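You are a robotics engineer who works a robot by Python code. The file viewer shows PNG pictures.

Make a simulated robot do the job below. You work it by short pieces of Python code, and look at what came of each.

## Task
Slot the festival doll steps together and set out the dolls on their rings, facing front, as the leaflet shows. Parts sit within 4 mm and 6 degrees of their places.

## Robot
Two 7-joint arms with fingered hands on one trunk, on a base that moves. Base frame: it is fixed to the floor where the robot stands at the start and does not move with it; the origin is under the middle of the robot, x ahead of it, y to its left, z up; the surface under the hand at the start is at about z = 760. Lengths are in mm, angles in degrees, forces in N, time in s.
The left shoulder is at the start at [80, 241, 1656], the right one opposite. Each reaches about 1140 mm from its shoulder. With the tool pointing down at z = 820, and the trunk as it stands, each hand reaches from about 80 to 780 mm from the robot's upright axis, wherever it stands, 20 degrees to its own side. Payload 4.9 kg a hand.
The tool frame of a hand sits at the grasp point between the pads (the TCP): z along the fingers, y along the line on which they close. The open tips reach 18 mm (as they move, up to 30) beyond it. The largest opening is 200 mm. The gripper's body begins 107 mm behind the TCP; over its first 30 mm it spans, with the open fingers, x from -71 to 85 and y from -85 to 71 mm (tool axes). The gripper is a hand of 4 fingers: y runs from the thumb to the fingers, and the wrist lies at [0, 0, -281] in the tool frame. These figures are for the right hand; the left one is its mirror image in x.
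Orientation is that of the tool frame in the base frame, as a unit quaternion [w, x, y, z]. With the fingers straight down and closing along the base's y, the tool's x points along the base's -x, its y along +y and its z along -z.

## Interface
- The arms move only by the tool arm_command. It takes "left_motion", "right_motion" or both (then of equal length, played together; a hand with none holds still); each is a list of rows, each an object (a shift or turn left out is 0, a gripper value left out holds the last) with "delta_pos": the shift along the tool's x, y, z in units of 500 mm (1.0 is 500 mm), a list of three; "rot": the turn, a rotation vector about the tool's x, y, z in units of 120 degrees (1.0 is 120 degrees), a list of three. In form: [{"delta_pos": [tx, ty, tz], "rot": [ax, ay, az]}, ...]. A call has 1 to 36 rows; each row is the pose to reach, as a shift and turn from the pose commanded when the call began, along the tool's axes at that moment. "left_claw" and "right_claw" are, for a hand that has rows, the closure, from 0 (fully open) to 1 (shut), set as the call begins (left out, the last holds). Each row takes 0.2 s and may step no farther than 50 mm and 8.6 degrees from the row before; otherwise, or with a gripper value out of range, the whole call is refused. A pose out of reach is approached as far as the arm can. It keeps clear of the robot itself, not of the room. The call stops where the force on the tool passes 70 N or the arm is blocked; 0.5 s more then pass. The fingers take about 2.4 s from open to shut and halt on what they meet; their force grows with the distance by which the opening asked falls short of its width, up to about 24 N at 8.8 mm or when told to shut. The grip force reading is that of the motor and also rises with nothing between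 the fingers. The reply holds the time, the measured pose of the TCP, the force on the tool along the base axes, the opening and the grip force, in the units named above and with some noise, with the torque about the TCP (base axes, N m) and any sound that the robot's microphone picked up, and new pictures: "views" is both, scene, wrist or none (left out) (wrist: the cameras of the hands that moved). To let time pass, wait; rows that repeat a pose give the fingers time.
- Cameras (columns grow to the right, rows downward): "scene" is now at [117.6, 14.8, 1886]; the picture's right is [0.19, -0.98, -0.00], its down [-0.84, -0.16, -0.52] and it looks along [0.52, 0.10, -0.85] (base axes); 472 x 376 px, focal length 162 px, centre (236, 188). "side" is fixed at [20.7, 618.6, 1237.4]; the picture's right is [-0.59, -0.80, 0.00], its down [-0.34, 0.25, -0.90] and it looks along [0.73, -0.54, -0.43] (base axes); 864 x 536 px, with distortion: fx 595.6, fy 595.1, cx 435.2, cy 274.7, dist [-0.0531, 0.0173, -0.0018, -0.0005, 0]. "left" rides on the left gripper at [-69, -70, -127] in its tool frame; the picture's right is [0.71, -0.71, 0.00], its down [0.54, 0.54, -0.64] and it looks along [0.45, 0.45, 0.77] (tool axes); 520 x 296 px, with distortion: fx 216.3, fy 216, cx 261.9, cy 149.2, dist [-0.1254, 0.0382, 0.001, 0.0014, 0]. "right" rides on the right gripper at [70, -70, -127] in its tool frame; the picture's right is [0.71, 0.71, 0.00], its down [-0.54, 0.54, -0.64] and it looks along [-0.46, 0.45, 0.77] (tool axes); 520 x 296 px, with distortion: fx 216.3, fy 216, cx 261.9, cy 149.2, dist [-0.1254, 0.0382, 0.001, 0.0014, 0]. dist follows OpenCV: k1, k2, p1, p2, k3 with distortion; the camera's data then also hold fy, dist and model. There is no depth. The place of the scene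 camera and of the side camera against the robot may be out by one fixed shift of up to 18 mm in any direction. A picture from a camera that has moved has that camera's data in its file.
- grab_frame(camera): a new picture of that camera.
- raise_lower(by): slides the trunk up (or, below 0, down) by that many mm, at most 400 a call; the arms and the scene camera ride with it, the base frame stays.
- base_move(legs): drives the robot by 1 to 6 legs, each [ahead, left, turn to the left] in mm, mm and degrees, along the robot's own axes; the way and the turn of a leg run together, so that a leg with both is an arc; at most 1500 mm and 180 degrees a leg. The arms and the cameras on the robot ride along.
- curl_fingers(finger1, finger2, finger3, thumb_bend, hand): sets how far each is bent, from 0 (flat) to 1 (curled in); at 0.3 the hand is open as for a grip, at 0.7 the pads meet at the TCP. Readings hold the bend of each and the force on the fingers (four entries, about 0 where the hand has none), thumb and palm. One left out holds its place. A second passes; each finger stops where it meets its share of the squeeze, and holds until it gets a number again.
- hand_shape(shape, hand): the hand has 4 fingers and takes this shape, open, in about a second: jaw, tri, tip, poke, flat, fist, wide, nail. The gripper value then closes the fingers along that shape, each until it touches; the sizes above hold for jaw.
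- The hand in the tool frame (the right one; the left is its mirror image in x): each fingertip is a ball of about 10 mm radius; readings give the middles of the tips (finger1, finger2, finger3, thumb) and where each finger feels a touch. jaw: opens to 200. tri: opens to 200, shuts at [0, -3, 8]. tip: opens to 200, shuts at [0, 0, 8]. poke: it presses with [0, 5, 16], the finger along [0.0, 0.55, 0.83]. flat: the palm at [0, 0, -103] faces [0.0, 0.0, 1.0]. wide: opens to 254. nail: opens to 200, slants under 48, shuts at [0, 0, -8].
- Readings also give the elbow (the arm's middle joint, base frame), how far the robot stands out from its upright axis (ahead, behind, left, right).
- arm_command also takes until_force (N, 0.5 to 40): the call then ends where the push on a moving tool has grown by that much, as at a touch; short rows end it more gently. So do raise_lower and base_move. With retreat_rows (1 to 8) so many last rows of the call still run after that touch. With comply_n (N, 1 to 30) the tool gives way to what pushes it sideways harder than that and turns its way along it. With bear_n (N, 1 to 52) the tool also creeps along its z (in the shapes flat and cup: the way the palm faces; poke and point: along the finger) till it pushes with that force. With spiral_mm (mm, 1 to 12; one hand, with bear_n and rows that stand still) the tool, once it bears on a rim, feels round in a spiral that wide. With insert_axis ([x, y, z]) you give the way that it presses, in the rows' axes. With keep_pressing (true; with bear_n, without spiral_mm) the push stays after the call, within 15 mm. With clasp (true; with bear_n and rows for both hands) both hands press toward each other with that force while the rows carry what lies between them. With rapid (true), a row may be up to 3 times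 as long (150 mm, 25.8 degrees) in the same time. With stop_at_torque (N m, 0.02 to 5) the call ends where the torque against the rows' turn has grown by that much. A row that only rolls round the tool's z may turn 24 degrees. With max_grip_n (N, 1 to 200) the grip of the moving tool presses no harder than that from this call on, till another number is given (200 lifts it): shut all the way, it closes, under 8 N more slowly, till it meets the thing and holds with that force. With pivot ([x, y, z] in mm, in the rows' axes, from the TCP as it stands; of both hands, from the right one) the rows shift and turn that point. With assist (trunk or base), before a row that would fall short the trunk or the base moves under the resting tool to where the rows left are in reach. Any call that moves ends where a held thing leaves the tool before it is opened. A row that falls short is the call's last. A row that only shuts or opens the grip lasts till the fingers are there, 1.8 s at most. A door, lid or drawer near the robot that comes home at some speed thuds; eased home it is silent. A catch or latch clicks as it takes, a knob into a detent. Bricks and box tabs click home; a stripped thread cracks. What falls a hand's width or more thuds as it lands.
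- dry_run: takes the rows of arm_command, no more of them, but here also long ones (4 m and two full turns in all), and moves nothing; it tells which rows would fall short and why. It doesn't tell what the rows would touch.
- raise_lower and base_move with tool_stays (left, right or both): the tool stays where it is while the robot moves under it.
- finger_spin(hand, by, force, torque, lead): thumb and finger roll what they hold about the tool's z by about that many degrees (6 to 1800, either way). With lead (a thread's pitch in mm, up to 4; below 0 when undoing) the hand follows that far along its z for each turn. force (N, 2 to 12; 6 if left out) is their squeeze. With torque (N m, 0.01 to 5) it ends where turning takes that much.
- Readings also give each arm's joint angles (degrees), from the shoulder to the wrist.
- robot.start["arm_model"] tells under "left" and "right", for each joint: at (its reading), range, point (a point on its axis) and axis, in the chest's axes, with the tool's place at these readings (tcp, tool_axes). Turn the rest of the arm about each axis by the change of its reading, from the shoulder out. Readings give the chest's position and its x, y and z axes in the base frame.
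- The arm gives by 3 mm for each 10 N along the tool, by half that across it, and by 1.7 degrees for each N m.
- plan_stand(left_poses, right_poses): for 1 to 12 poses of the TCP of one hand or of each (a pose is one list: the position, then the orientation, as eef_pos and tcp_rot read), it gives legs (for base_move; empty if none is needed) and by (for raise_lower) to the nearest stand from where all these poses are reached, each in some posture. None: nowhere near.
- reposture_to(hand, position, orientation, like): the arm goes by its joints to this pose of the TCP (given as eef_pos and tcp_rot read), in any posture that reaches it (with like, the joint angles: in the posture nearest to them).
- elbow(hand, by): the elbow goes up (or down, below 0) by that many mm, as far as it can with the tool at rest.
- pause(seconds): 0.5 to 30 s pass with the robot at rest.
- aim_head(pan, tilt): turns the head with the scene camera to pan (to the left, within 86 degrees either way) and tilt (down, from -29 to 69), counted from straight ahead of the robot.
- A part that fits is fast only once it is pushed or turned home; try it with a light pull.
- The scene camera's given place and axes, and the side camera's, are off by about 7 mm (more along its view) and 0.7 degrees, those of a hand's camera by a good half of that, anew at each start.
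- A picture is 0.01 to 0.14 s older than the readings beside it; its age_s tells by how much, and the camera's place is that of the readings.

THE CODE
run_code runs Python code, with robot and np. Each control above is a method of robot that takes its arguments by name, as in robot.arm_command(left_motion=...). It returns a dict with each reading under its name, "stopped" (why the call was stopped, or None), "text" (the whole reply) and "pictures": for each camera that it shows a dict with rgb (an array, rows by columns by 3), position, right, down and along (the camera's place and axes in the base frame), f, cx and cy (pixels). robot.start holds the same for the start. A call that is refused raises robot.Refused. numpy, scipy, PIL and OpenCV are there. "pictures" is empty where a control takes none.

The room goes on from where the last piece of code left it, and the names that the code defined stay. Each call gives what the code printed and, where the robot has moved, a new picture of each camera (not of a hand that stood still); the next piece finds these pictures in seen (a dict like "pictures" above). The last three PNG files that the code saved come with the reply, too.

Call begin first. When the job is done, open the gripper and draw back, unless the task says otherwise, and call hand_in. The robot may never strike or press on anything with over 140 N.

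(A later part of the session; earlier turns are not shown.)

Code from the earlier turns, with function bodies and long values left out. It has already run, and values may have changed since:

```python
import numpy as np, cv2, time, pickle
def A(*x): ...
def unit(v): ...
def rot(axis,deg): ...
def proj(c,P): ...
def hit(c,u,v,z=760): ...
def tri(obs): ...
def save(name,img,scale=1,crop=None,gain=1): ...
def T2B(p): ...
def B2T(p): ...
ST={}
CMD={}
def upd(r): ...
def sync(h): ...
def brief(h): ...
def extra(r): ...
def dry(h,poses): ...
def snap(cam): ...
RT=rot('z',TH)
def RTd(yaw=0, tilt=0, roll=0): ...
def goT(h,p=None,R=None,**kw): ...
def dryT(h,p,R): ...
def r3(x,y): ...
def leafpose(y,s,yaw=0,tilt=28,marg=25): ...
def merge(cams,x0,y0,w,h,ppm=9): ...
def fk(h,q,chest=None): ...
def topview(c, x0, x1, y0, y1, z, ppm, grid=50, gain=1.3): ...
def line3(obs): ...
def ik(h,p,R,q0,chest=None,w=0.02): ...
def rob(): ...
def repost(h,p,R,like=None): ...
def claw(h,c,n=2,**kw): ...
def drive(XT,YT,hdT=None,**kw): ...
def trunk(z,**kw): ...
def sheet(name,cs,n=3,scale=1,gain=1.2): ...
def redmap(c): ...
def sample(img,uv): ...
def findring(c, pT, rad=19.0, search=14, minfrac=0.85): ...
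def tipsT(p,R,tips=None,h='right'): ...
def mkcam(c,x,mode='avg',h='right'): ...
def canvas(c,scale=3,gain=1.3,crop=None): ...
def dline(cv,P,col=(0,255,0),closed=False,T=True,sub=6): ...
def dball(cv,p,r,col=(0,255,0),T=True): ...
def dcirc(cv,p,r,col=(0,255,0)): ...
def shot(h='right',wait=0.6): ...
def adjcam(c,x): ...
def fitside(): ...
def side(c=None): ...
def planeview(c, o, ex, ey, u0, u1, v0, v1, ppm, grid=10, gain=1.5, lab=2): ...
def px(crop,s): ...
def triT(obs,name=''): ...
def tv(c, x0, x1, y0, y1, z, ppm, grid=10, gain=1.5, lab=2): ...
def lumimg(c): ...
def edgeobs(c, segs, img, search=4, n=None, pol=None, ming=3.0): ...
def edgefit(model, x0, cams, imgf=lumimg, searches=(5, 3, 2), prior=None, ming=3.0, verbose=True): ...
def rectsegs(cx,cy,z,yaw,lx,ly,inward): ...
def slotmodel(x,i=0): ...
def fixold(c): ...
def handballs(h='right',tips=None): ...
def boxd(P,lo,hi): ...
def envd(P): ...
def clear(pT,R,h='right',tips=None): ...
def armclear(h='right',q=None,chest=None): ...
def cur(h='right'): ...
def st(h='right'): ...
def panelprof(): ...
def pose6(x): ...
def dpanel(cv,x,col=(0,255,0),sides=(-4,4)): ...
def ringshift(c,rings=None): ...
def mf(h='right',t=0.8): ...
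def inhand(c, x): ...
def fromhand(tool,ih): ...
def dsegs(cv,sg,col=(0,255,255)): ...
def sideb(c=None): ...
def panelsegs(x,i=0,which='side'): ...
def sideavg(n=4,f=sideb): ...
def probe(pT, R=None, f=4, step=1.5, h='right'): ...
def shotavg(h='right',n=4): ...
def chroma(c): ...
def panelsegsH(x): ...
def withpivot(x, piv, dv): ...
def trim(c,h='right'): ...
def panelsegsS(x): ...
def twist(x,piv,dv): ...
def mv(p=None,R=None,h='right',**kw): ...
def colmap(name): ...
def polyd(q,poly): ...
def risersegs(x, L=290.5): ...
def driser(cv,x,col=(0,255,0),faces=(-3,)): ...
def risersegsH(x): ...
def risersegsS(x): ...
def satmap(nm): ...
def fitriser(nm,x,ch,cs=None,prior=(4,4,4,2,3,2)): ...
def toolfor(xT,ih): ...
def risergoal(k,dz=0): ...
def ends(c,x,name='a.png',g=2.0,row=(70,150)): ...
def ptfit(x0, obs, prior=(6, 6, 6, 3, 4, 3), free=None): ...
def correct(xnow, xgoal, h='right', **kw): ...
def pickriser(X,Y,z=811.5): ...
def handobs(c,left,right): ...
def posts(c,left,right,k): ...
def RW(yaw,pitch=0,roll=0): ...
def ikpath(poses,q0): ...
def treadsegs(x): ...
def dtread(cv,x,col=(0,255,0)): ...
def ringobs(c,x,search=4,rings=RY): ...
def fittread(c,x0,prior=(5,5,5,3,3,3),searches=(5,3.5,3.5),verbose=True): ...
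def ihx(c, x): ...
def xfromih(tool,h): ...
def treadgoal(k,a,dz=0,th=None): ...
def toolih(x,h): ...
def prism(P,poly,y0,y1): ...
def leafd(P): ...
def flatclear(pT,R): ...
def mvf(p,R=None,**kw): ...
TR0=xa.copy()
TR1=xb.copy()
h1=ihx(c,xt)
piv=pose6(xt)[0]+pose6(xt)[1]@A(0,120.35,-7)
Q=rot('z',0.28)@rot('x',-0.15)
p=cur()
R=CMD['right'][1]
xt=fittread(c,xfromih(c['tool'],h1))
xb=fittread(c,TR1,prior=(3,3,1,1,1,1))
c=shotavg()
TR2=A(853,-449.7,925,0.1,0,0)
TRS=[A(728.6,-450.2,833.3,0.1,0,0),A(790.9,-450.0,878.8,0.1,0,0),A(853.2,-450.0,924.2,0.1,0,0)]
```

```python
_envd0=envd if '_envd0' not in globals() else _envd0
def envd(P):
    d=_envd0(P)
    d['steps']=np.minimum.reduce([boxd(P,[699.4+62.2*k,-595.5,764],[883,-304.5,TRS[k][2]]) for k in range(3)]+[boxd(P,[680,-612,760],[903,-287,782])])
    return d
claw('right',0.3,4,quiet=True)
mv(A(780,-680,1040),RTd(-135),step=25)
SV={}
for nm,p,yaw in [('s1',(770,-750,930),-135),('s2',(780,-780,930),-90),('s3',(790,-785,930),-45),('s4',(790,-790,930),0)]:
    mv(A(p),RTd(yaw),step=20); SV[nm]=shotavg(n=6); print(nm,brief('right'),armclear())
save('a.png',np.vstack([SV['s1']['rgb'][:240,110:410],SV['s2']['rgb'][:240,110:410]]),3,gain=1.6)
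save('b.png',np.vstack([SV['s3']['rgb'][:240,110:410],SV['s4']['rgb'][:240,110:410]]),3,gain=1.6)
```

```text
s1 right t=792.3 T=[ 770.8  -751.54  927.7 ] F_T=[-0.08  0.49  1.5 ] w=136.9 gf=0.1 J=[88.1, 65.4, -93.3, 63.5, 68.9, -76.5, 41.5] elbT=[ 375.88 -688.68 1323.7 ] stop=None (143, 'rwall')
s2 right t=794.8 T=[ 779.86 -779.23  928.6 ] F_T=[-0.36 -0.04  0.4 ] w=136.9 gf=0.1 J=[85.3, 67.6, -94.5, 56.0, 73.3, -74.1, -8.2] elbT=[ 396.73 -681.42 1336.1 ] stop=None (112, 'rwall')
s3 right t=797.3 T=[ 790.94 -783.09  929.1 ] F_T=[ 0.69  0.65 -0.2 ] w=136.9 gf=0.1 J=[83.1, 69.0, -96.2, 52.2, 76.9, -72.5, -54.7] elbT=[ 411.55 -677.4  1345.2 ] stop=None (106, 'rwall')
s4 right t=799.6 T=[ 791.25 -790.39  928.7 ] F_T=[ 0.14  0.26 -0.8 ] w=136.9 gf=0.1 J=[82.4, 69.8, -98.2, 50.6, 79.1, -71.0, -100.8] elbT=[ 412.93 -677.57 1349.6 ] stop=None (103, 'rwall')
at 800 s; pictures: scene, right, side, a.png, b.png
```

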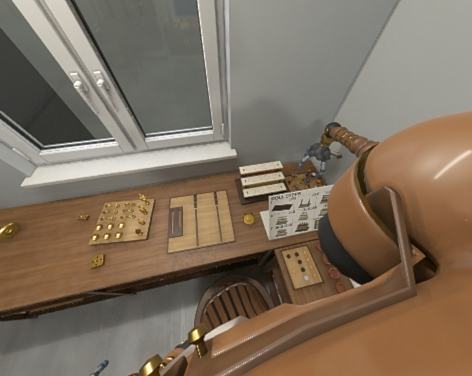

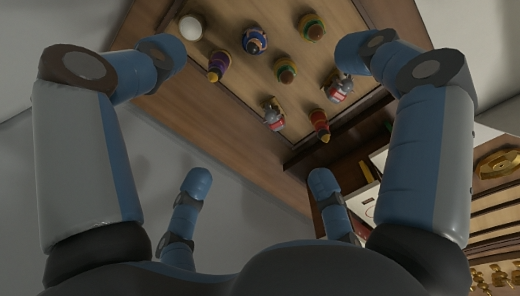

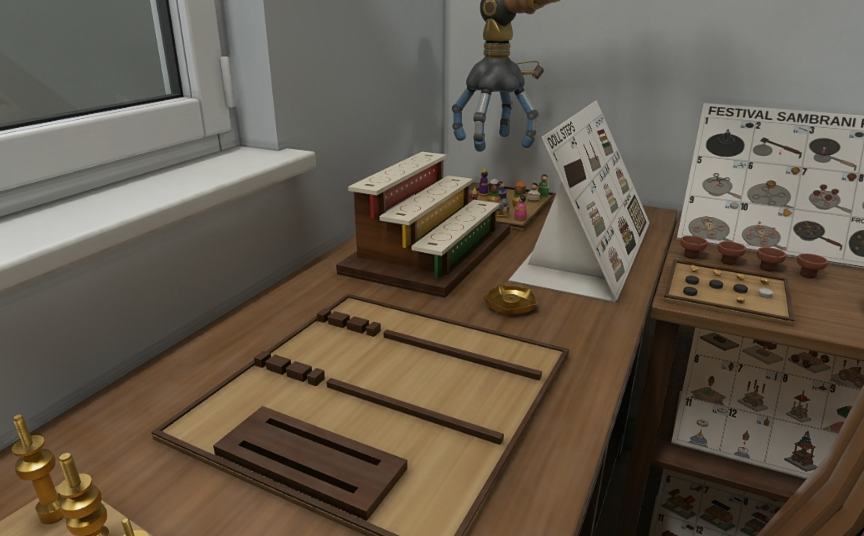

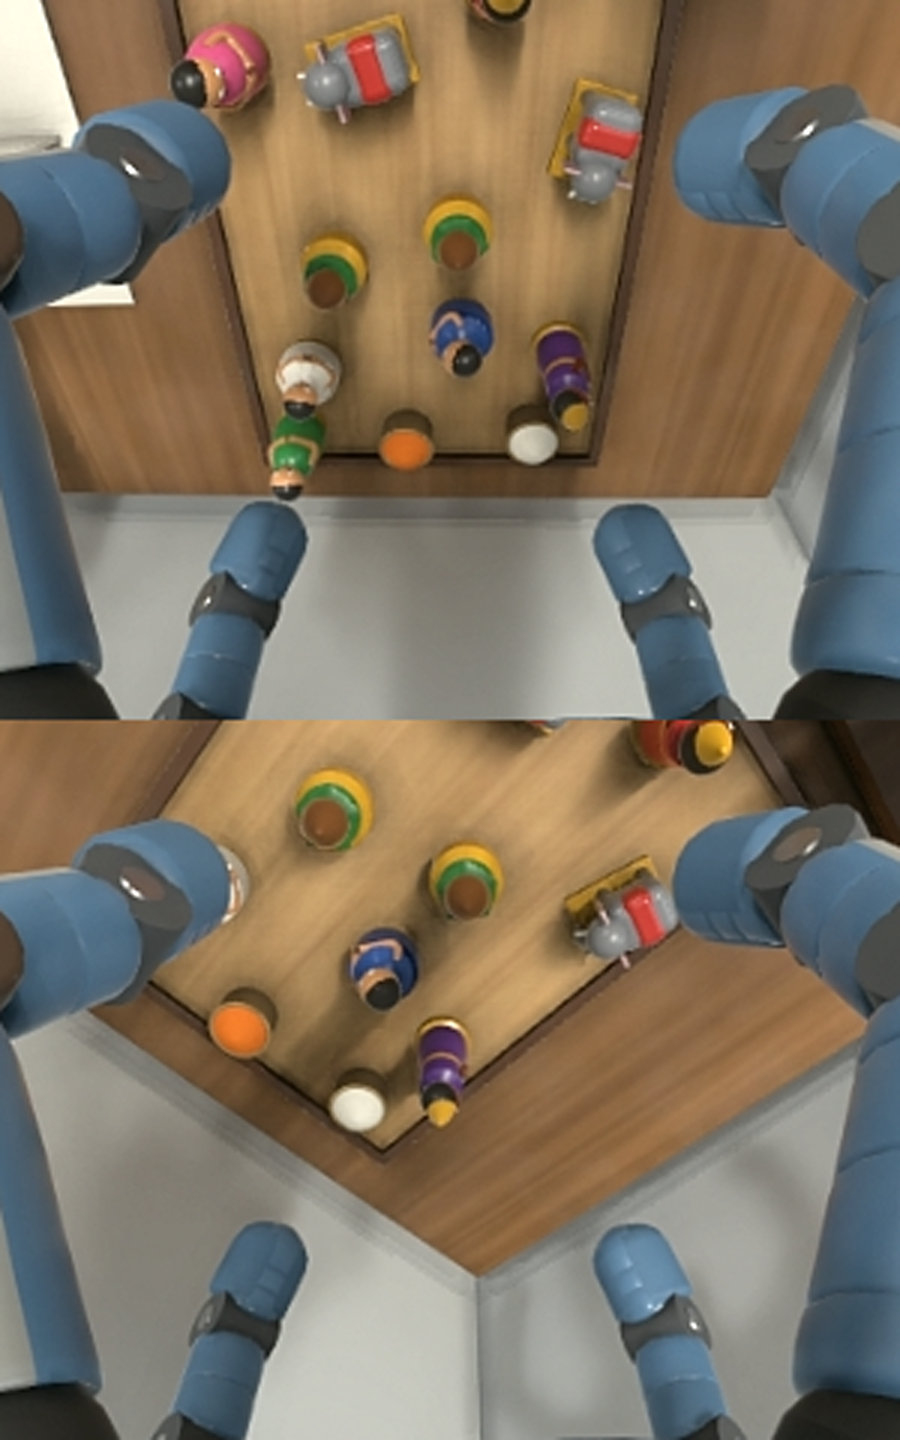

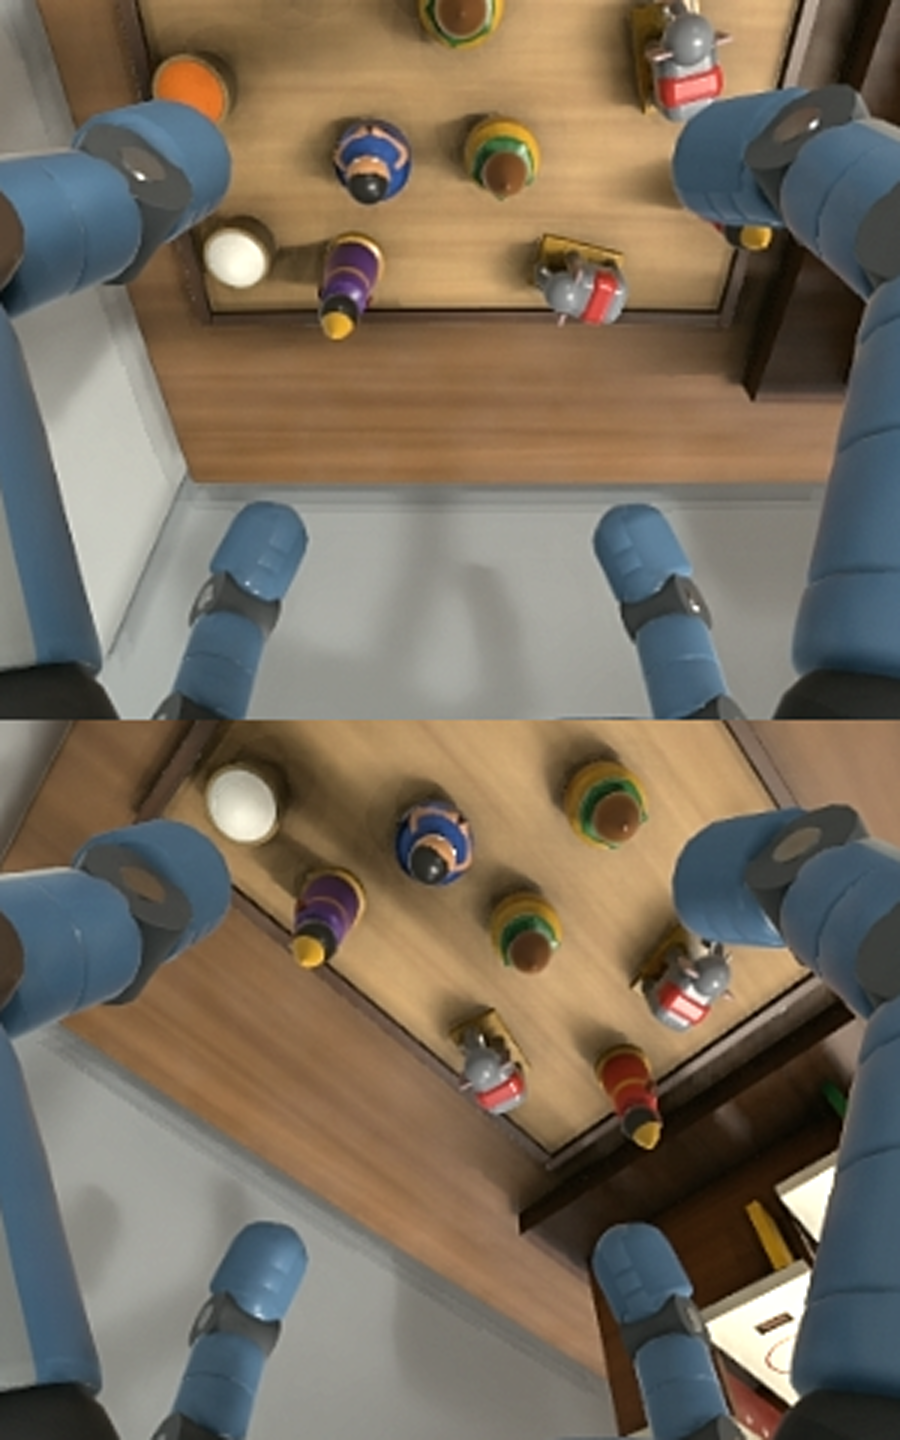

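```python
for nm,p,yaw in [('s5',(760,-790,930),45),('s6',(720,-790,930),45),('s6b',(730,-780,930),-70),('s7',(720,-760,930),-135),('s8',(740,-780,930),-180),('s9',(720,-790,930),-225),('s10',(720,-730,930),-225)]:
    mv(A(p),RTd(yaw),step=20); SV[nm]=shotavg(n=6); print(nm,brief('right'),armclear())
save('a.png',np.vstack([SV['s5']['rgb'][:200,110:410],SV['s6']['rgb'][:200,110:410]]),3,gain=1.6)
save('b.png',np.vstack([SV['s7']['rgb'][:200,110:410],SV['s8']['rgb'][:200,110:410]]),3,gain=1.6)
save('c.png',np.vstack([SV['s9']['rgb'][:200,110:410],SV['s10']['rgb'][:200,110:410]]),3,gain=1.6)
```

```text
s5 right t=801.9 T=[ 760.96 -788.78  929.2 ] F_T=[ 0.88 -0.47  1.1 ] w=136.9 gf=0.0 J=[87.7, 70.7, -101.1, 58.4, 78.7, -70.7, -142.6] elbT=[ 380.29 -696.8  1355.4 ] stop=None (101, 'rwall')
s6 right t=803.4 T=[ 720.53 -790.27  929.  ] F_T=[0.15 0.71 0.  ] w=136.9 gf=0.0 J=[94.0, 71.7, -104.1, 67.1, 77.8, -70.3, -139.6] elbT=[ 335.51 -716.25 1362.3 ] stop=None (102, 'rwall')
s6b right t=807.9 T=[ 731.42 -780.66  928.6 ] F_T=[-0.6 -0.7  0.3] w=136.9 gf=0.0 J=[93.9, 66.7, -96.3, 67.2, 70.3, -75.4, -25.0] elbT=[ 334.24 -704.37 1324.  ] stop=None (113, 'rwall')
s7 right t=810.9 T=[ 720.3  -760.25  928.  ] F_T=[0.2 0.8 0.2] w=136.9 gf=0.0 J=[96.4, 61.5, -91.0, 72.2, 63.0, -80.5, 41.1] elbT=[ 316.29 -692.33 1296.1 ] stop=None (133, 'rwall')
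s8 right t=813.2 T=[ 740.46 -778.56  928.6 ] F_T=[ 0.37 -1.22  0.6 ] w=136.9 gf=0.2 J=[92.3, 59.2, -83.5, 65.0, 59.7, -82.2, 80.8] elbT=[ 337.91 -677.66 1286.8 ] stop=None (112, 'rwall')
s9 right t=815.6 T=[ 720.44 -790.22  928.7 ] F_T=[0.06 0.76 0.6 ] w=136.9 gf=0.1 J=[94.3, 55.4, -78.1, 66.9, 54.0, -86.1, 122.6] elbT=[ 326.79 -671.75 1264.5 ] stop=None (102, 'rwall')
s10 right t=817.3 T=[ 721.32 -728.51  930.  ] F_T=[0.01 0.22 0.2 ] w=137.0 gf=0.1 J=[96.2, 52.6, -80.2, 76.4, 51.7, -89.2, 129.7] elbT=[ 307.99 -663.22 1242.  ] stop=None (139, 'leaf')
at 817 s; pictures: scene, right, side, a.png, b.png, c.png
```

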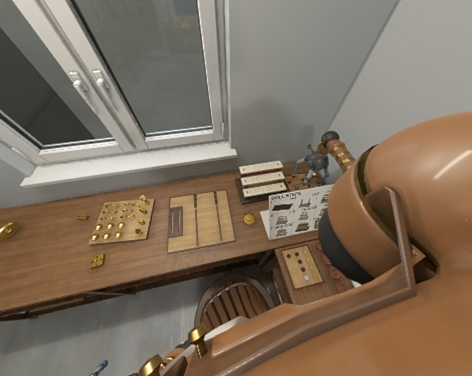

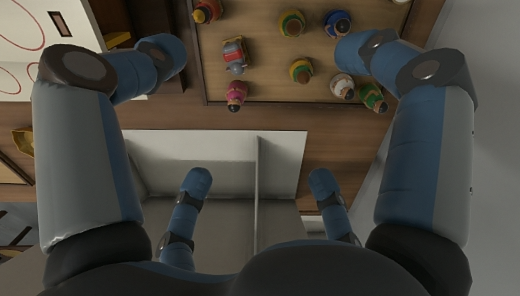

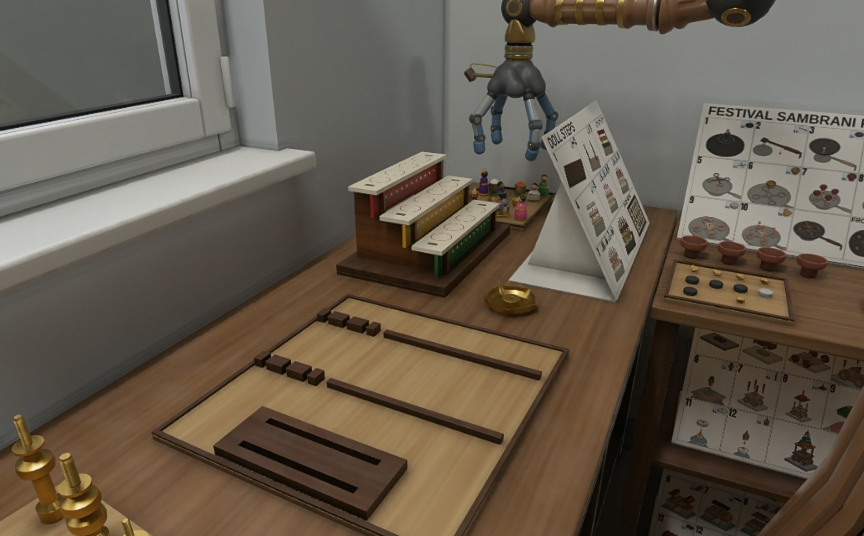

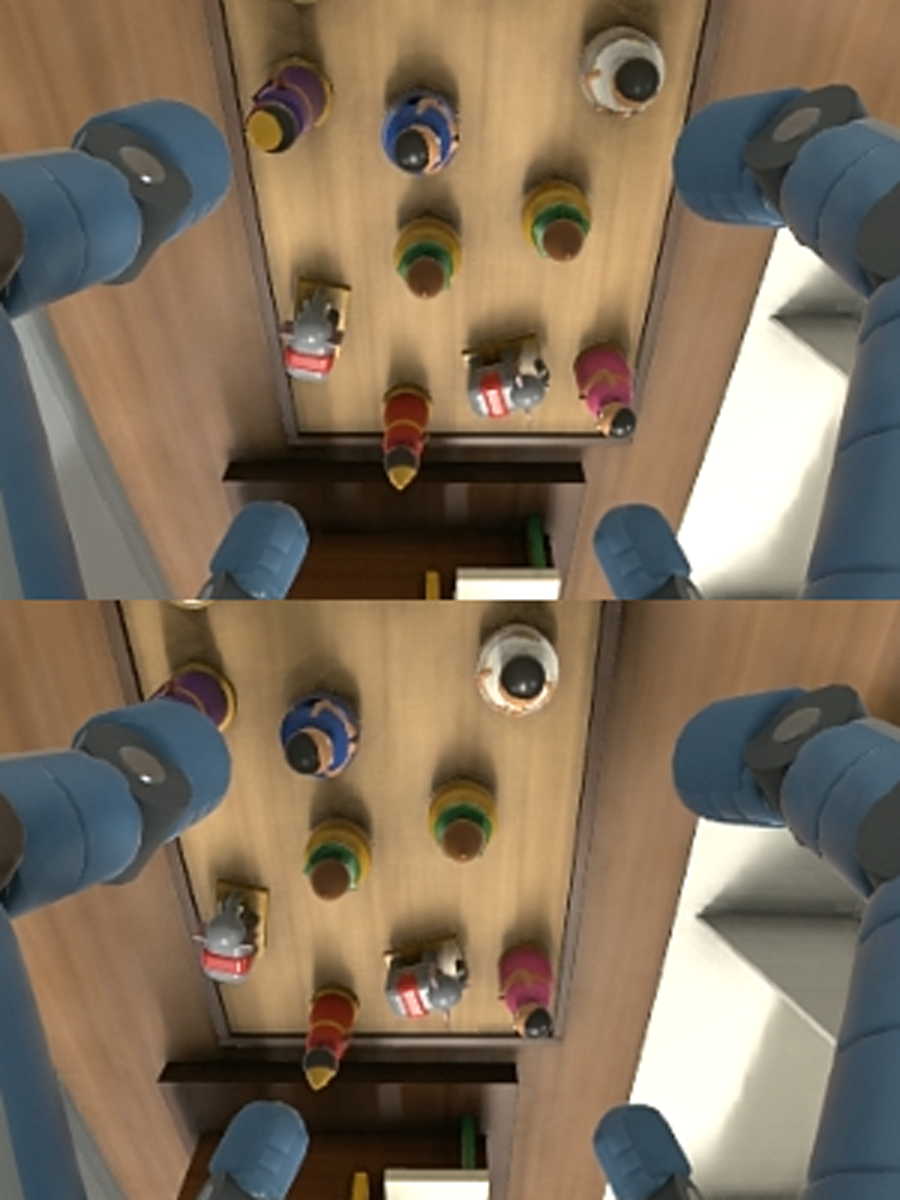

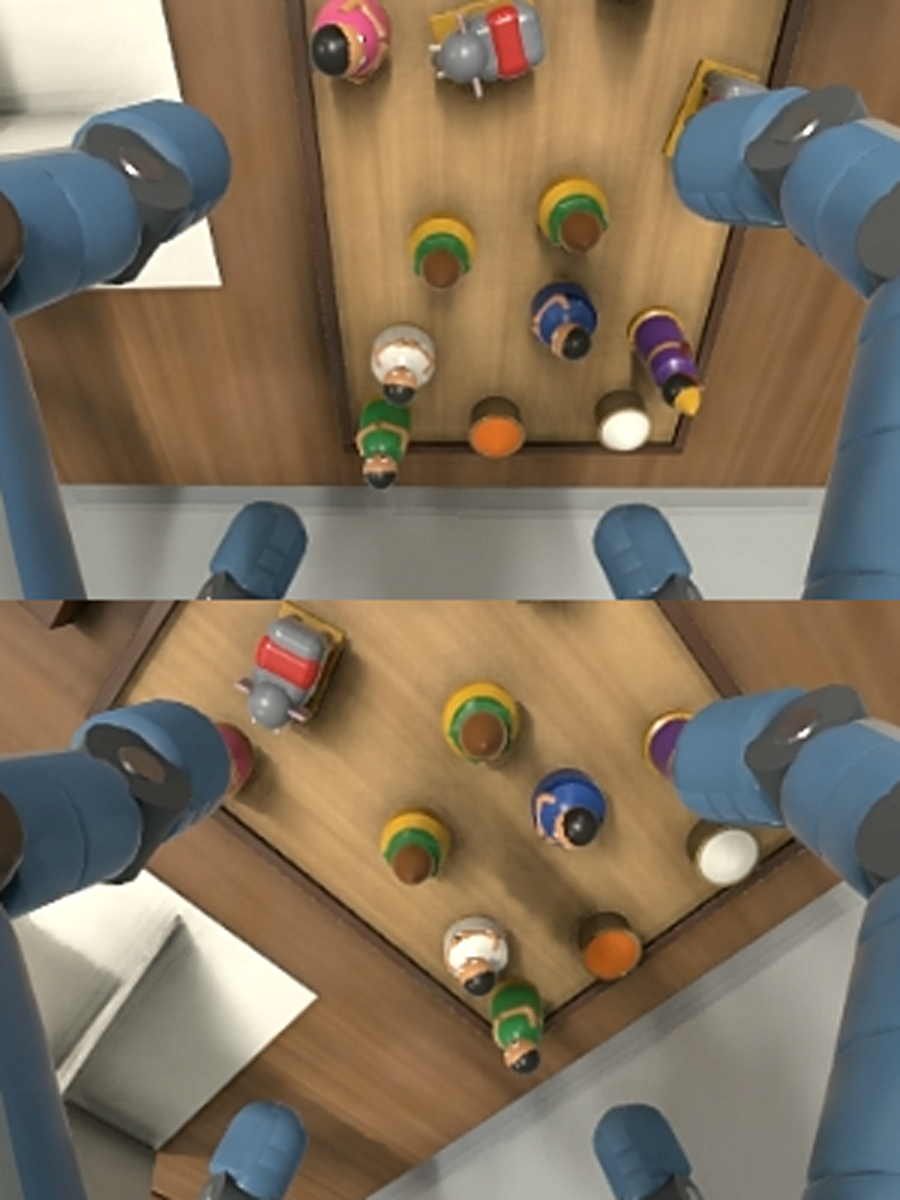

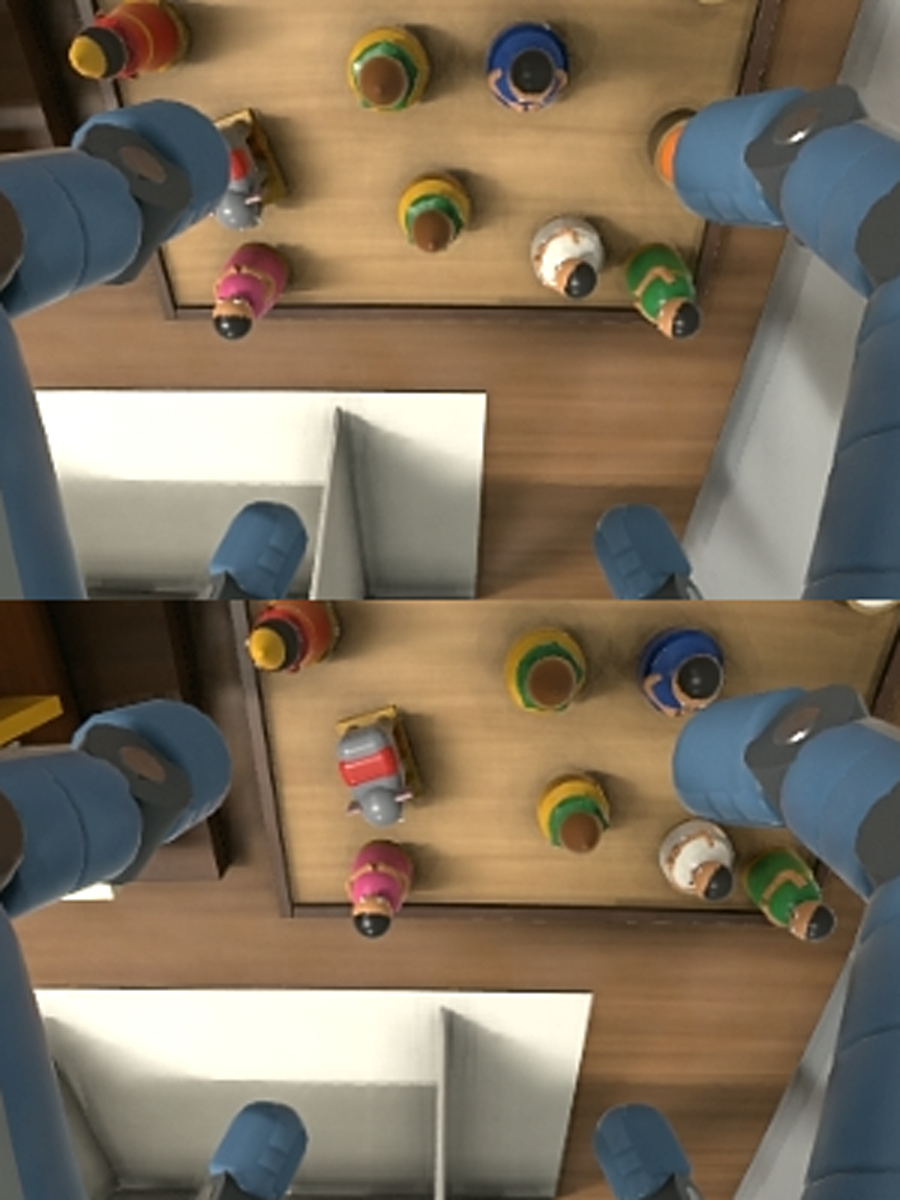

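```python
PK=dict(
s1=dict(pink=(189,82),green=(287,485),white=(299,405),blue=(464,360),purple=(572,415),K1=(457,250),K2=(325,289),ob=(405,448),wb=(532,441),E1=(326,85),E2=(596,180)),
s2=dict(K2=(324,105),K1=(464,177),blue=(381,272),ob=(239,308),wb=(356,388),purple=(441,392),red=(712,22),E2=(607,216)),
s3=dict(K1=(501,174),blue=(367,186),wb=(234,257),purple=(337,324),E1=(688,40),E2=(565,296),ob=(187,85)),
s4=dict(wb=(240,84),blue=(427,143),K1=(529,233),K2=(616,96),purple=(307,232),red=(648,413),E2=(484,352),E1=(708,254)),
s5=dict(purple=(267,131),blue=(413,151),white=(637,78),K1=(424,277),K2=(561,241),red=(401,477),pink=(619,423),E1=(529,395),E2=(312,334)),
s6=dict(white=(522,77),blue=(305,152),K1=(329,279),K2=(461,240),red=(319,476),pink=(537,422)),
s7=dict(pink=(330,49),E1=(463,58),K2=(440,268),K1=(580,231),blue=(572,343),white=(399,391),green=(379,476),ob=(495,435),wb=(625,428),purple=(686,401)),
s8=dict(E1=(269,105),K1=(482,136),K2=(413,265),blue=(579,227),white=(478,380),green=(524,462),ob=(612,355),wb=(728,256)),
s9=dict(red=(88,57),K1=(382,81),K2=(432,231),blue=(531,72),white=(577,280),green=(683,320),pink=(231,320)),
s10=dict(red=(267,48),K1=(550,83),blue=(699,78),K2=(579,233),white=(714,284),green=(817,322),pink=(371,319),E1=(379,205)))
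f=px((110,0,410,240),3); HEAD={}
for nm in ['K1','K2','purple','red','E1','E2','pink','green','wb','white','blue','ob']:
    obs=[(SV[s],*f(*PK[s][nm])) for s in PK if nm in PK[s]]
    p,res=tri(obs); HEAD[nm]=B2T(p); print(nm,B2T(p),len(obs),np.abs(res).max())
# wall and tray
print('wall foot',B2T(hit(SV['s1'],*f(400,497),z=764)),B2T(hit(SV['s1'],*f(770,497),z=764)),B2T(hit(SV['s3'],*f(190,481),z=764)))
triT([(SV['s1'],*f(598,466)),(SV['s2'],*f(385,443)),(SV['s3'],*f(203,324))],'tray corner')
triT([(SV['s1'],*f(770,497)),(SV['s2'],*f(478,556)),(SV['s3'],*f(190,481))],'table corner')
triT([(SV['s5'],*f(632,445)),(SV['s9'],*f(165,319)),(SV['s10'],*f(281,316))],'tray corner2')
pickle.dump(SV,open('SV.pkl','wb'))
```

```text
K1 [ 772.72 -764.01  804.22] 10 1.6
K2 [ 716.02 -781.55  804.41] 9 1.0
purple [ 825.16 -830.93  829.12] 6 1.1
red [ 785.69 -667.97  825.33] 6 1.9
E1 [ 724.09 -700.3   800.14] 7 1.1
E2 [ 825.52 -734.18  802.22] 5 1.8
pink [ 680.14 -695.11  816.46] 6 0.7
green [ 684.35 -889.16  816.8 ] 5 0.9
wb [ 815.1  -882.47  786.17] 6 1.0
white [ 695.77 -843.74  805.27] 7 0.7
blue [ 776.54 -817.29  804.72] 10 1.1
ob [ 744.21 -888.74  784.6 ] 5 1.4
wall foot [ 737.68 -949.55  764.  ] [ 980.94 -947.73  764.  ] [ 977.67 -952.13  764.  ]
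tray corner [ 856.99 -910.63  773.62] [[-0.5, -0.7], [0.1, 0.9], [-0.1, -0.1]]
table corner [ 988.44 -958.69  752.21] [[-0.3, -0.3], [0.2, 0.6], [-0.0, -0.2]]
tray corner2 [ 655.7  -642.7   771.81] [[-0.5, -0.3], [-0.0, -0.1], [-0.2, 0.8]]
at 817 s; pictures: none, as the robot has not moved
```

```python
def vcam(c,pT,half=45,ppm=5,gain=1.6,up=(0,0,1),halfw=None):
    # virtual camera looking straight at pT, upright
    C=B2T(c['position']); a=unit(A(pT)-C); r=unit(np.cross(a,A(up))); d=np.cross(a,r)
    hw=half if halfw is None else halfw
    U,V=np.meshgrid((np.arange(int(2*hw*ppm))+0.5)/ppm-hw,(np.arange(int(2*half*ppm))+0.5)/ppm-half)
    P=A(pT)+U[...,None]*r+V[...,None]*d
    uv=np.nan_to_num(proj(c,P@RT.T),nan=-10).astype(np.float32)
    im=cv2.remap(c['rgb'].astype(np.float32),uv[...,0],uv[...,1],cv2.INTER_CUBIC)
    im=np.clip(255*(np.clip(im,0,255)*gain/255)**0.85,0,255).astype(np.uint8)
    def pj(Q):
        Q=A(Q); D=Q-C; t=((A(pT)-C)@a)/(D@a); X=C+D*t[...,None]-A(pT)
        return np.stack([(X@r+hw)*ppm-0.5,(X@d+half)*ppm-0.5],-1)
    def bk(u,v): return A(pT)+((u+0.5)/ppm-hw)*r+((v+0.5)/ppm-half)*d
    az=np.degrees(np.arctan2(-a[1],-a[0])); el=np.degrees(np.arcsin(-a[2]))
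    return dict(im=im,pj=pj,bk=bk,az=az,el=el,C=C,dist=np.linalg.norm(A(pT)-C),c=c)
def label(im,t):
    cv2.putText(im,t,(3,12),cv2.FONT_HERSHEY_SIMPLEX,0.42,(255,255,0),1,cv2.LINE_AA); return im
def grid(ims,n):
    ims=list(ims); ims+=[np.zeros_like(ims[0])]*(-len(ims)%n)
    return np.vstack([np.hstack(ims[i:i+n]) for i in range(0,len(ims),n)])
def dollsheet(names,views=None,half=36,halfw=23,ppm=5,zc=None):
    ims=[]
    for nm in names:
        p=HEAD[nm].copy(); p[2]=(p[2]+770)/2+2
        vs=[s for s in PK if nm in PK[s]] if views is None else views
        L=[vcam(SV[s],p,half,ppm,halfw=halfw) for s in vs]; L=sorted(zip(vs,L),key=lambda t:t[1]['el'])[:6]; L=sorted(L,key=lambda t:t[1]['az'])
        row=[label(v['im'],'%s %s az%.0f el%.0f'%(nm,s,v['az'],v['el'])) for s,v in L]
        ims+=row+[np.zeros_like(row[0])]*(6-len(row))
    return grid(ims,6)
save('a.png',dollsheet(['purple','red','K1']))
save('b.png',dollsheet(['pink','green','K2']))
save('c.png',dollsheet(['white','blue','ob','wb'],half=28))
```

```text
at 817 s; pictures: a.png, b.png, c.png
```

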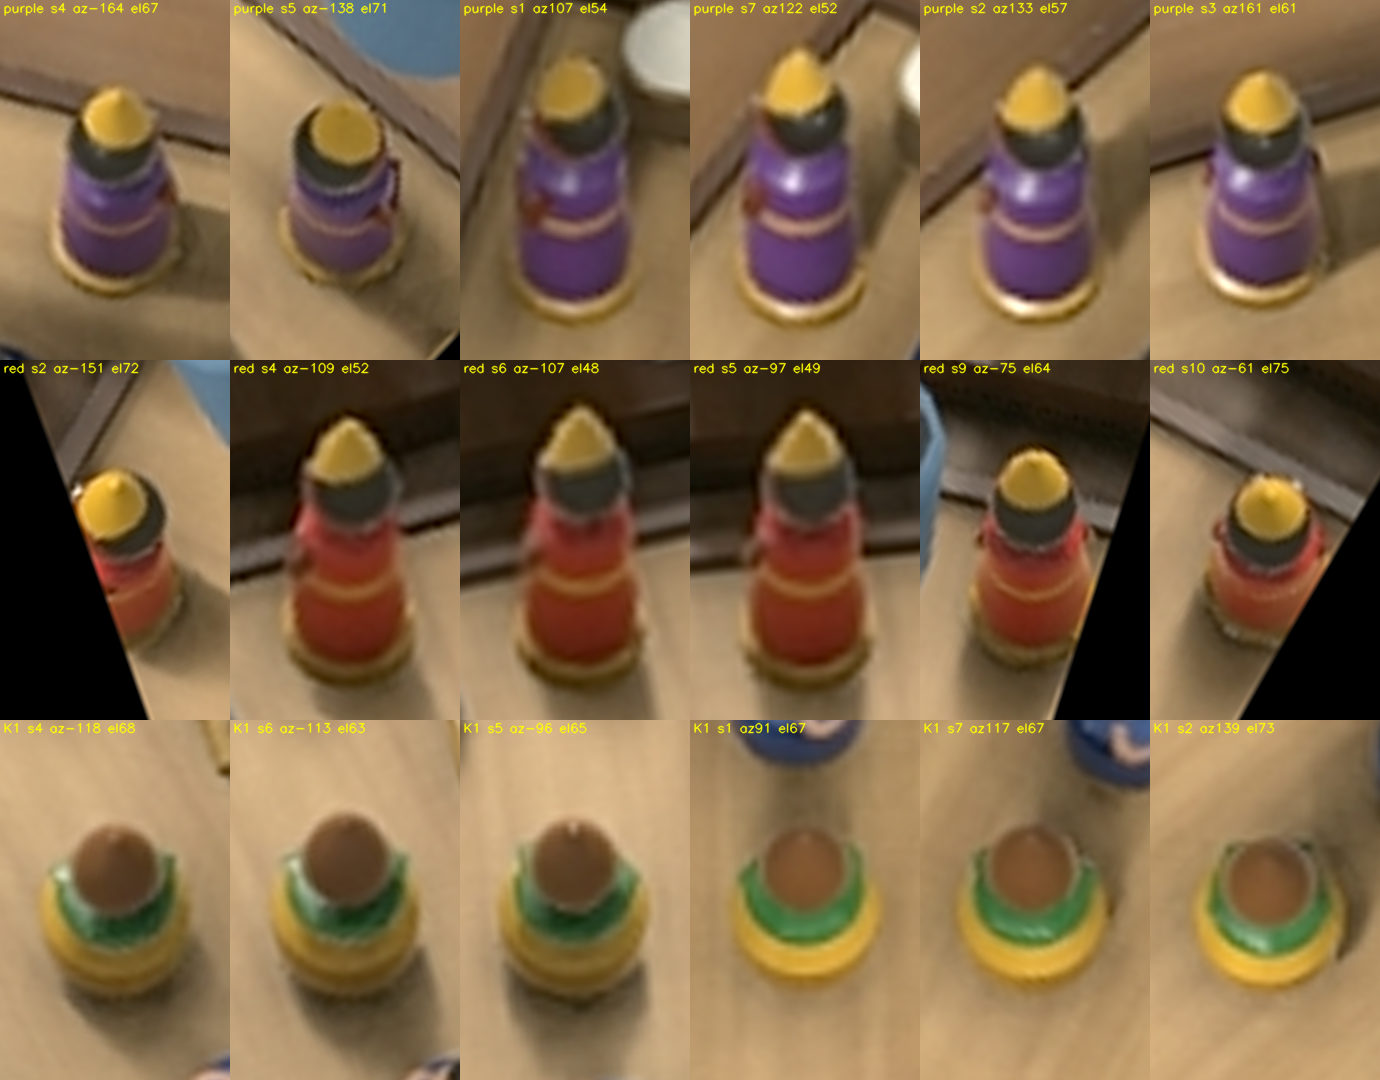

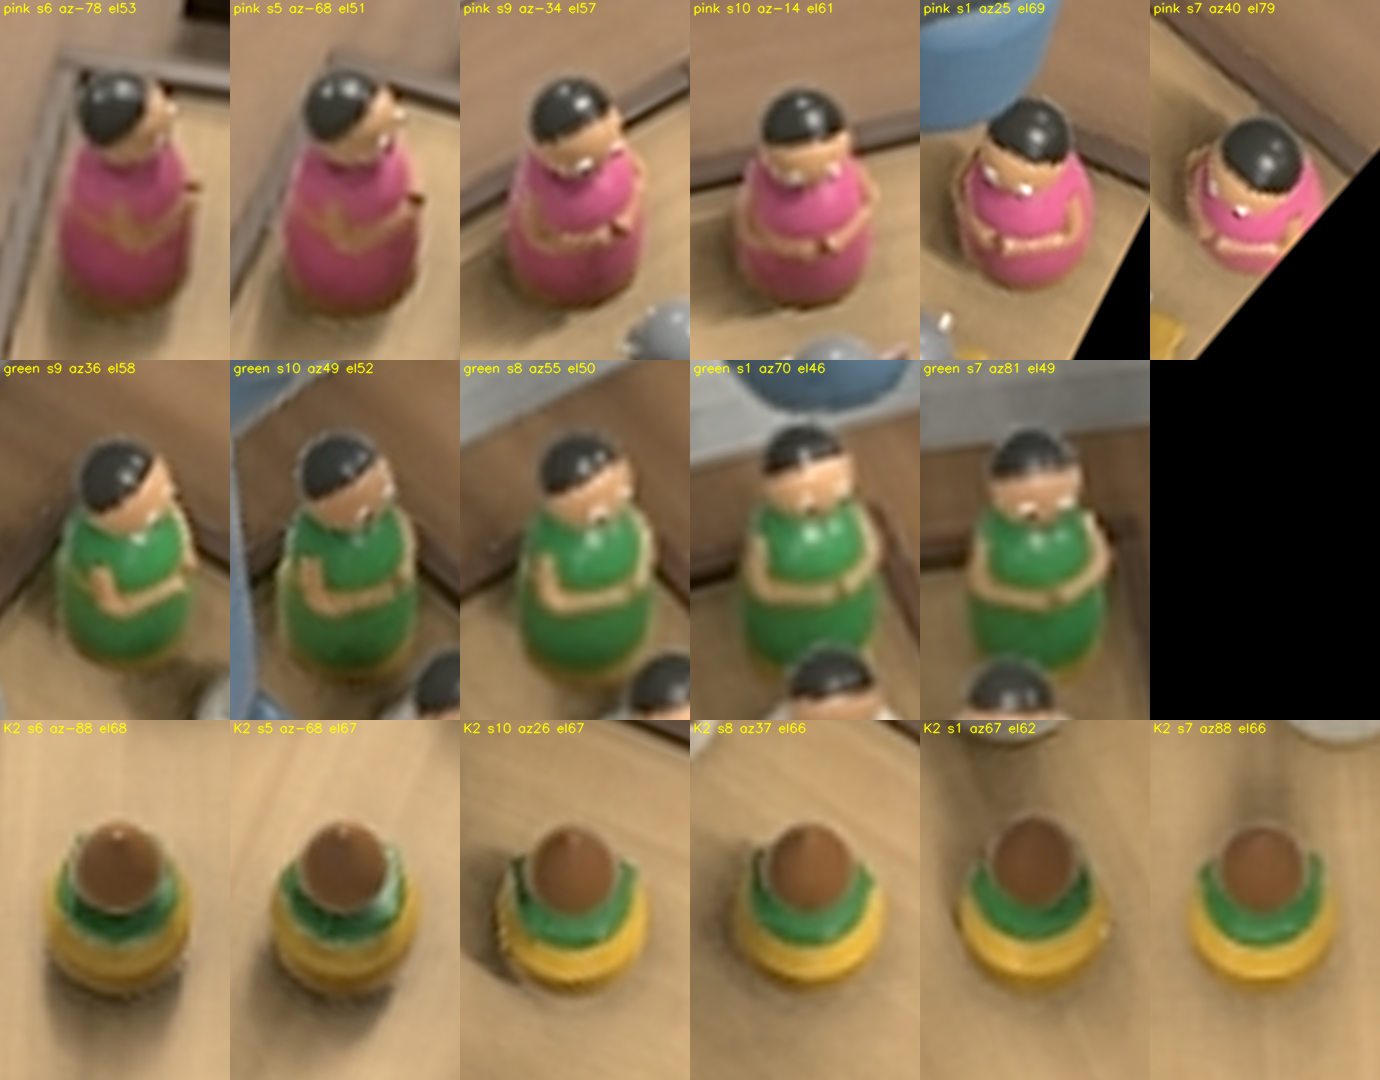

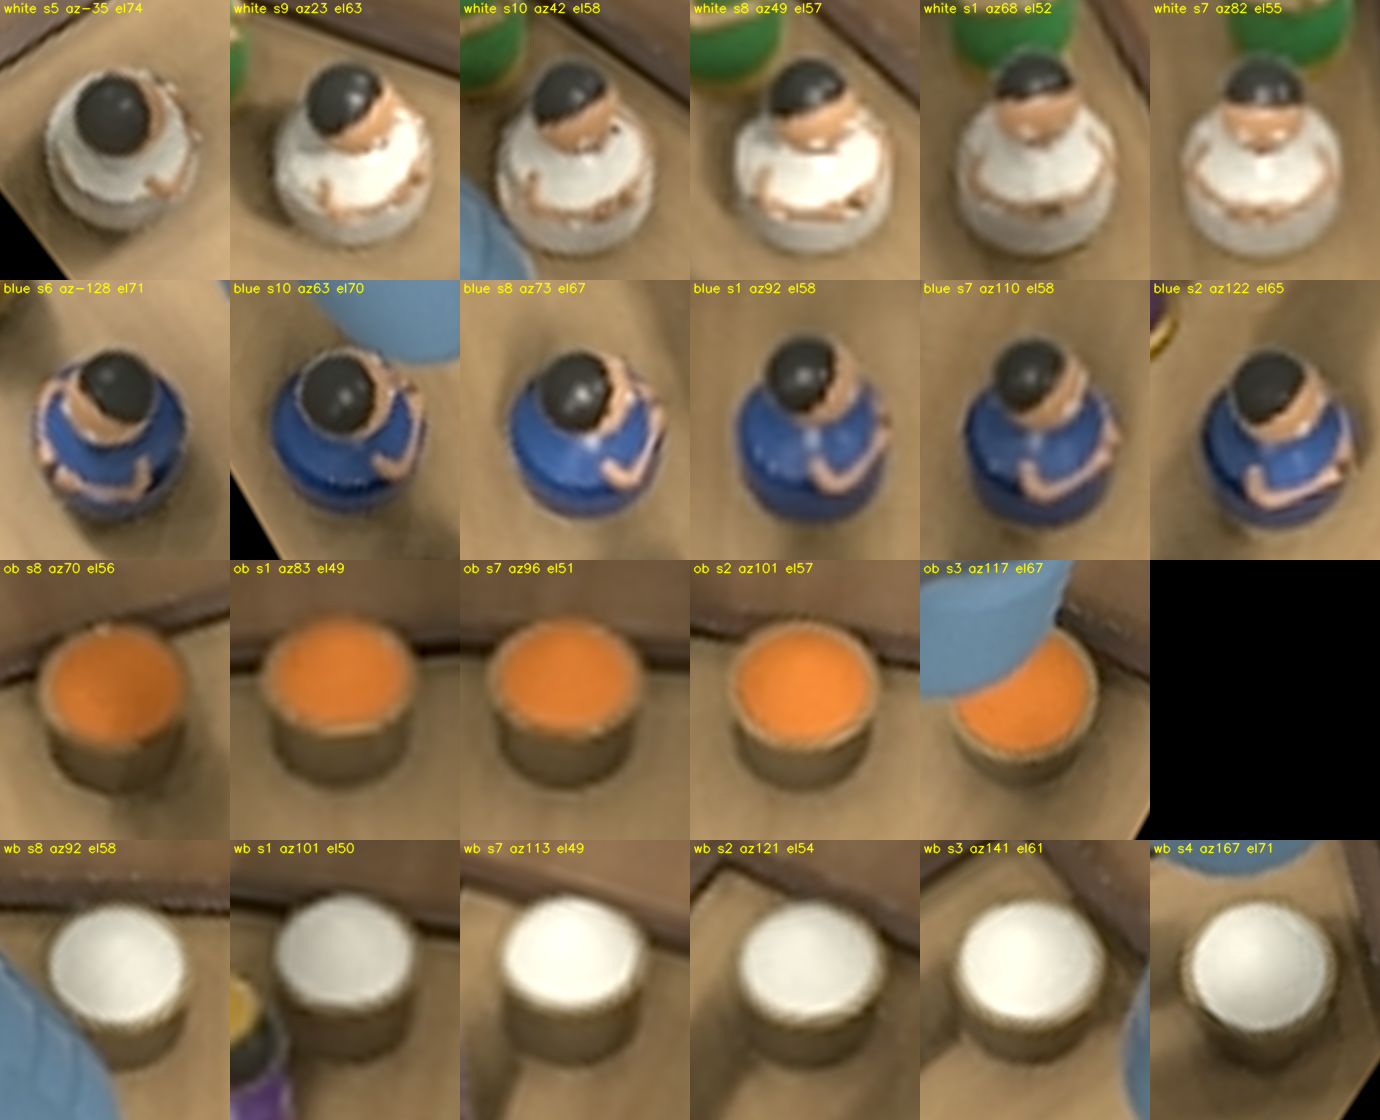

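```python
def armcl(q,dz):
    pts=fk('right',q)[0]@RT-A(0,0,dz)
    P=np.vstack([np.linspace(pts[1],pts[3],8),np.linspace(pts[3],pts[5],10)]); Br=np.r_[np.full(8,65.),np.linspace(62,46,10)]
    d={k:float((v-Br).min()) for k,v in envd(P).items()}; k=min(d,key=d.get); return round(d[k]),k,np.round(pts[3])
tests=[('K1',(773,-764,812),-135),('purple',(825,-831,827),-235),('red',(786,-668,827),-115),('pink',(680,-695,822),-222),('green',(684,-889,822),-128),('wb',(815,-882,788),-135),('E2',(828,-722,800),35),('top',(853,-365,985),-45),('bot',(729,-365,852),-45),('botR',(729,-534,852),-45)]
for dz in (0,120,200):
    print('dz',dz)
    for nm,p,yw in tests:
        q,e=ik('right',T2B(A(p)+A(0,0,dz)),RTd(yw),A([88,65,-93,63,69,-76,-yw-95])); print('  ',nm,np.round(q),round(e,1),armcl(q,dz))
```

```text
dz 0
   K1 [ 77.  59. -92.  39.  70. -65.  29.] 0.0 (97, 'leaf', array([ 427., -628., 1277.]))
   purple [ 63.  62. -82.  11.  76. -60. 113.] 30.8 (88, 'rwall', array([ 506., -573., 1305.]))
   red [ 81.  58. -95.  57.  64. -70.  26.] 0.0 (101, 'leaf', array([ 405., -637., 1269.]))
   pink [  98.   57. -103.   74.   60.  -71.  135.] 0.0 (58, 'leaf', array([ 295., -679., 1256.]))
   green [ 83.  60. -89.  30.  74. -65.   6.] 0.0 (5, 'rwall', array([ 393., -658., 1288.]))
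   wb [ 66.  60. -81.  11.  74. -55.  10.] 62.5 (66, 'rwall', array([ 486., -585., 1291.]))
   E2 [  59.   59.  -86.   16.   76.  -62. -148.] 0.1 (106, 'wall', array([ 512., -545., 1284.]))
   top [ 64.  64. -90.  82.  64. -86.  -8.] 0.0 (81, 'wall', array([ 502., -582., 1311.]))
   bot [  79.   49. -101.   92.   48.  -84.   -7.] 0.0 (81, 'leaf', array([ 389., -591., 1207.]))
   botR [  90.   55. -102.   86.   55.  -78.  -23.] 0.0 (89, 'leaf', array([ 346., -650., 1242.]))
dz 120
   K1 [ 87.  66. -92.  60.  70. -76.  39.] 0.0 (60, 'leaf', array([ 381., -686., 1204.]))
   purple [ 69.  70. -85.  24.  77. -73. 119.] 0.0 (63, 'rwall', array([ 489., -623., 1235.]))
   red [ 86.  65. -94.  73.  67. -80.  32.] 0.0 (67, 'leaf', array([ 381., -682., 1197.]))
   pink [102.  64. -99.  88.  64. -81. 140.] 0.0 (42, 'leaf', array([ 274., -715., 1187.]))
   green [ 95.  67. -92.  55.  72. -76.  18.] 0.0 (5, 'rwall', array([ 325., -715., 1215.]))
   wb [ 66.  68. -79.  11.  74. -67.   9.] 23.4 (33, 'rwall', array([ 505., -602., 1225.]))
   E2 [  77.   66.  -91.   52.   71.  -75. -130.] 0.0 (68, 'leaf', array([ 438., -649., 1203.]))
   top [ 65.  72. -87.  89.  72. -93.  -4.] 0.0 (81, 'wall', array([ 515., -606., 1256.]))
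   bot [ 79.  57. -97. 104.  56. -93.  -1.] 0.0 (49, 'leaf', array([ 407., -627., 1138.]))
   botR [ 91.  62. -98.  98.  61. -87. -18.] 0.0 (66, 'leaf', array([ 345., -686., 1174.]))
dz 200
   K1 [ 89.  71. -90.  68.  72. -83.  43.] 0.0 (39, 'leaf', array([ 367., -708., 1159.]))
   purple [ 77.  74. -86.  41.  76. -80. 127.] 0.0 (63, 'rwall', array([ 451., -669., 1186.]))
   red [ 88.  70. -91.  79.  70. -86.  35.] 0.0 (47, 'leaf', array([ 375., -702., 1154.]))
   pink [103.  69. -96.  94.  68. -86. 143.] 0.0 (32, 'leaf', array([ 269., -732., 1143.]))
   green [ 98.  72. -90.  63.  74. -82.  21.] 0.0 (5, 'rwall', array([ 305., -734., 1171.]))
   wb [ 66.  73. -82.  11.  79. -74.   9.] 4.5 (16, 'rwall', array([ 514., -611., 1184.]))
   E2 [  81.   70.  -89.   61.   72.  -81. -126.] 0.0 (41, 'leaf', array([ 423., -677., 1157.]))
   top [ 65.  79. -84.  91.  79. -96.  -2.] 0.0 (81, 'wall', array([ 524., -615., 1228.]))
   bot [ 78.  63. -93. 110.  64. -97.   3.] 0.0 (30, 'leaf', array([ 426., -647., 1104.]))
   botR [ 91.  68. -93. 103.  67. -92. -15.] 0.0 (41, 'leaf2', array([ 351., -705., 1135.]))
at 817 s; pictures: none, as the robot has not moved
```

```python
mv(A(760,-740,1080),RTd(-135),step=25)
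r=robot.raise_lower(by=-120); upd(r); print(r['stopped'],ST['chest position'],B2T(ST['left_eef_pos']),ST['left_ft_force'] if 'left_ft_force' in ST else [k for k in ST if k.startswith('left')])
sync('right'); CMD['right']=(CMD['right'][0],CMD['right'][1]); st(); print(armclear())
mv(A(772.7,-764,900),RTd(-135),step=20)
claw('right',0.75,5,quiet=True)
mv(A(772.7,-764,865),step=12)
c=shotavg(n=6); st()
save('a.png',c,2.5,gain=1.6)
```

```text
None [98.1, -78.3, 1389.6] [-44.33 442.96 635.  ] ['left_eef_pos', 'left_tcp_rot', 'left_force', 'left_ft_torque', 'left_gripper_width', 'left_finger_force', 'left_shape', 'left_bend', 'left_finger forces', 'left_fingertips', 'left_joint angles', 'left_elbow', 'left_mean force', "left joints allow a turn about the tool's z of"]
right t=822.4 T=[ 760.1  -739.28  959.7 ] F_T=[-0.06 -0.76 -0.4 ] w=137.0 gf=0.2 J=[93.3, 70.6, -84.4, 79.1, 70.0, -91.5, 47.5] elbT=[ 344.38 -719.38 1245.7 ] stop=None
   cmd [ 760.1  -739.28  959.7 ] tips [[79.3, 0.2, 7.6], [0.0, 78.7, 7.2], [-78.8, 0.3, 8.3], [-0.8, -79.3, 7.8]] ff [0.0, 0.1, 0.1, 0.0, 0.1, 0.0] tq [-0.01  0.03 -0.06] {'right_touch': [[44.9, -3.5, 7.8], [-3.1, 44.8, 8.1], [-45.7, 4.0, 7.8], [5.0, -46.4, 6.8]]}
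(138, 'leaf2')
right t=828.2 T=[ 772.71 -764.33  864.2 ] F_T=[ 0.39 -0.32  0.2 ] w=49.1 gf=0.1 J=[89.5, 65.9, -86.4, 66.8, 66.2, -83.6, 40.3] elbT=[ 365.74 -695.18 1210.3 ] stop=None
   cmd [ 772.7 -764.   865. ] tips [[35.2, -0.2, 7.2], [0.3, 34.0, 7.8], [-35.3, 0.3, 7.1], [-0.2, -34.2, 8.0]] ff [0.1, 0.0, 0.0, 0.0, 0.0, 0.0] tq [-0.    0.01  0.  ] {'right_touch': [[44.9, -3.5, 7.8], [-3.1, 44.8, 8.1], [-45.7, 4.0, 7.8], [5.0, -46.4, 6.8]]}
at 828 s; pictures: scene, right, left, side, a.png
```

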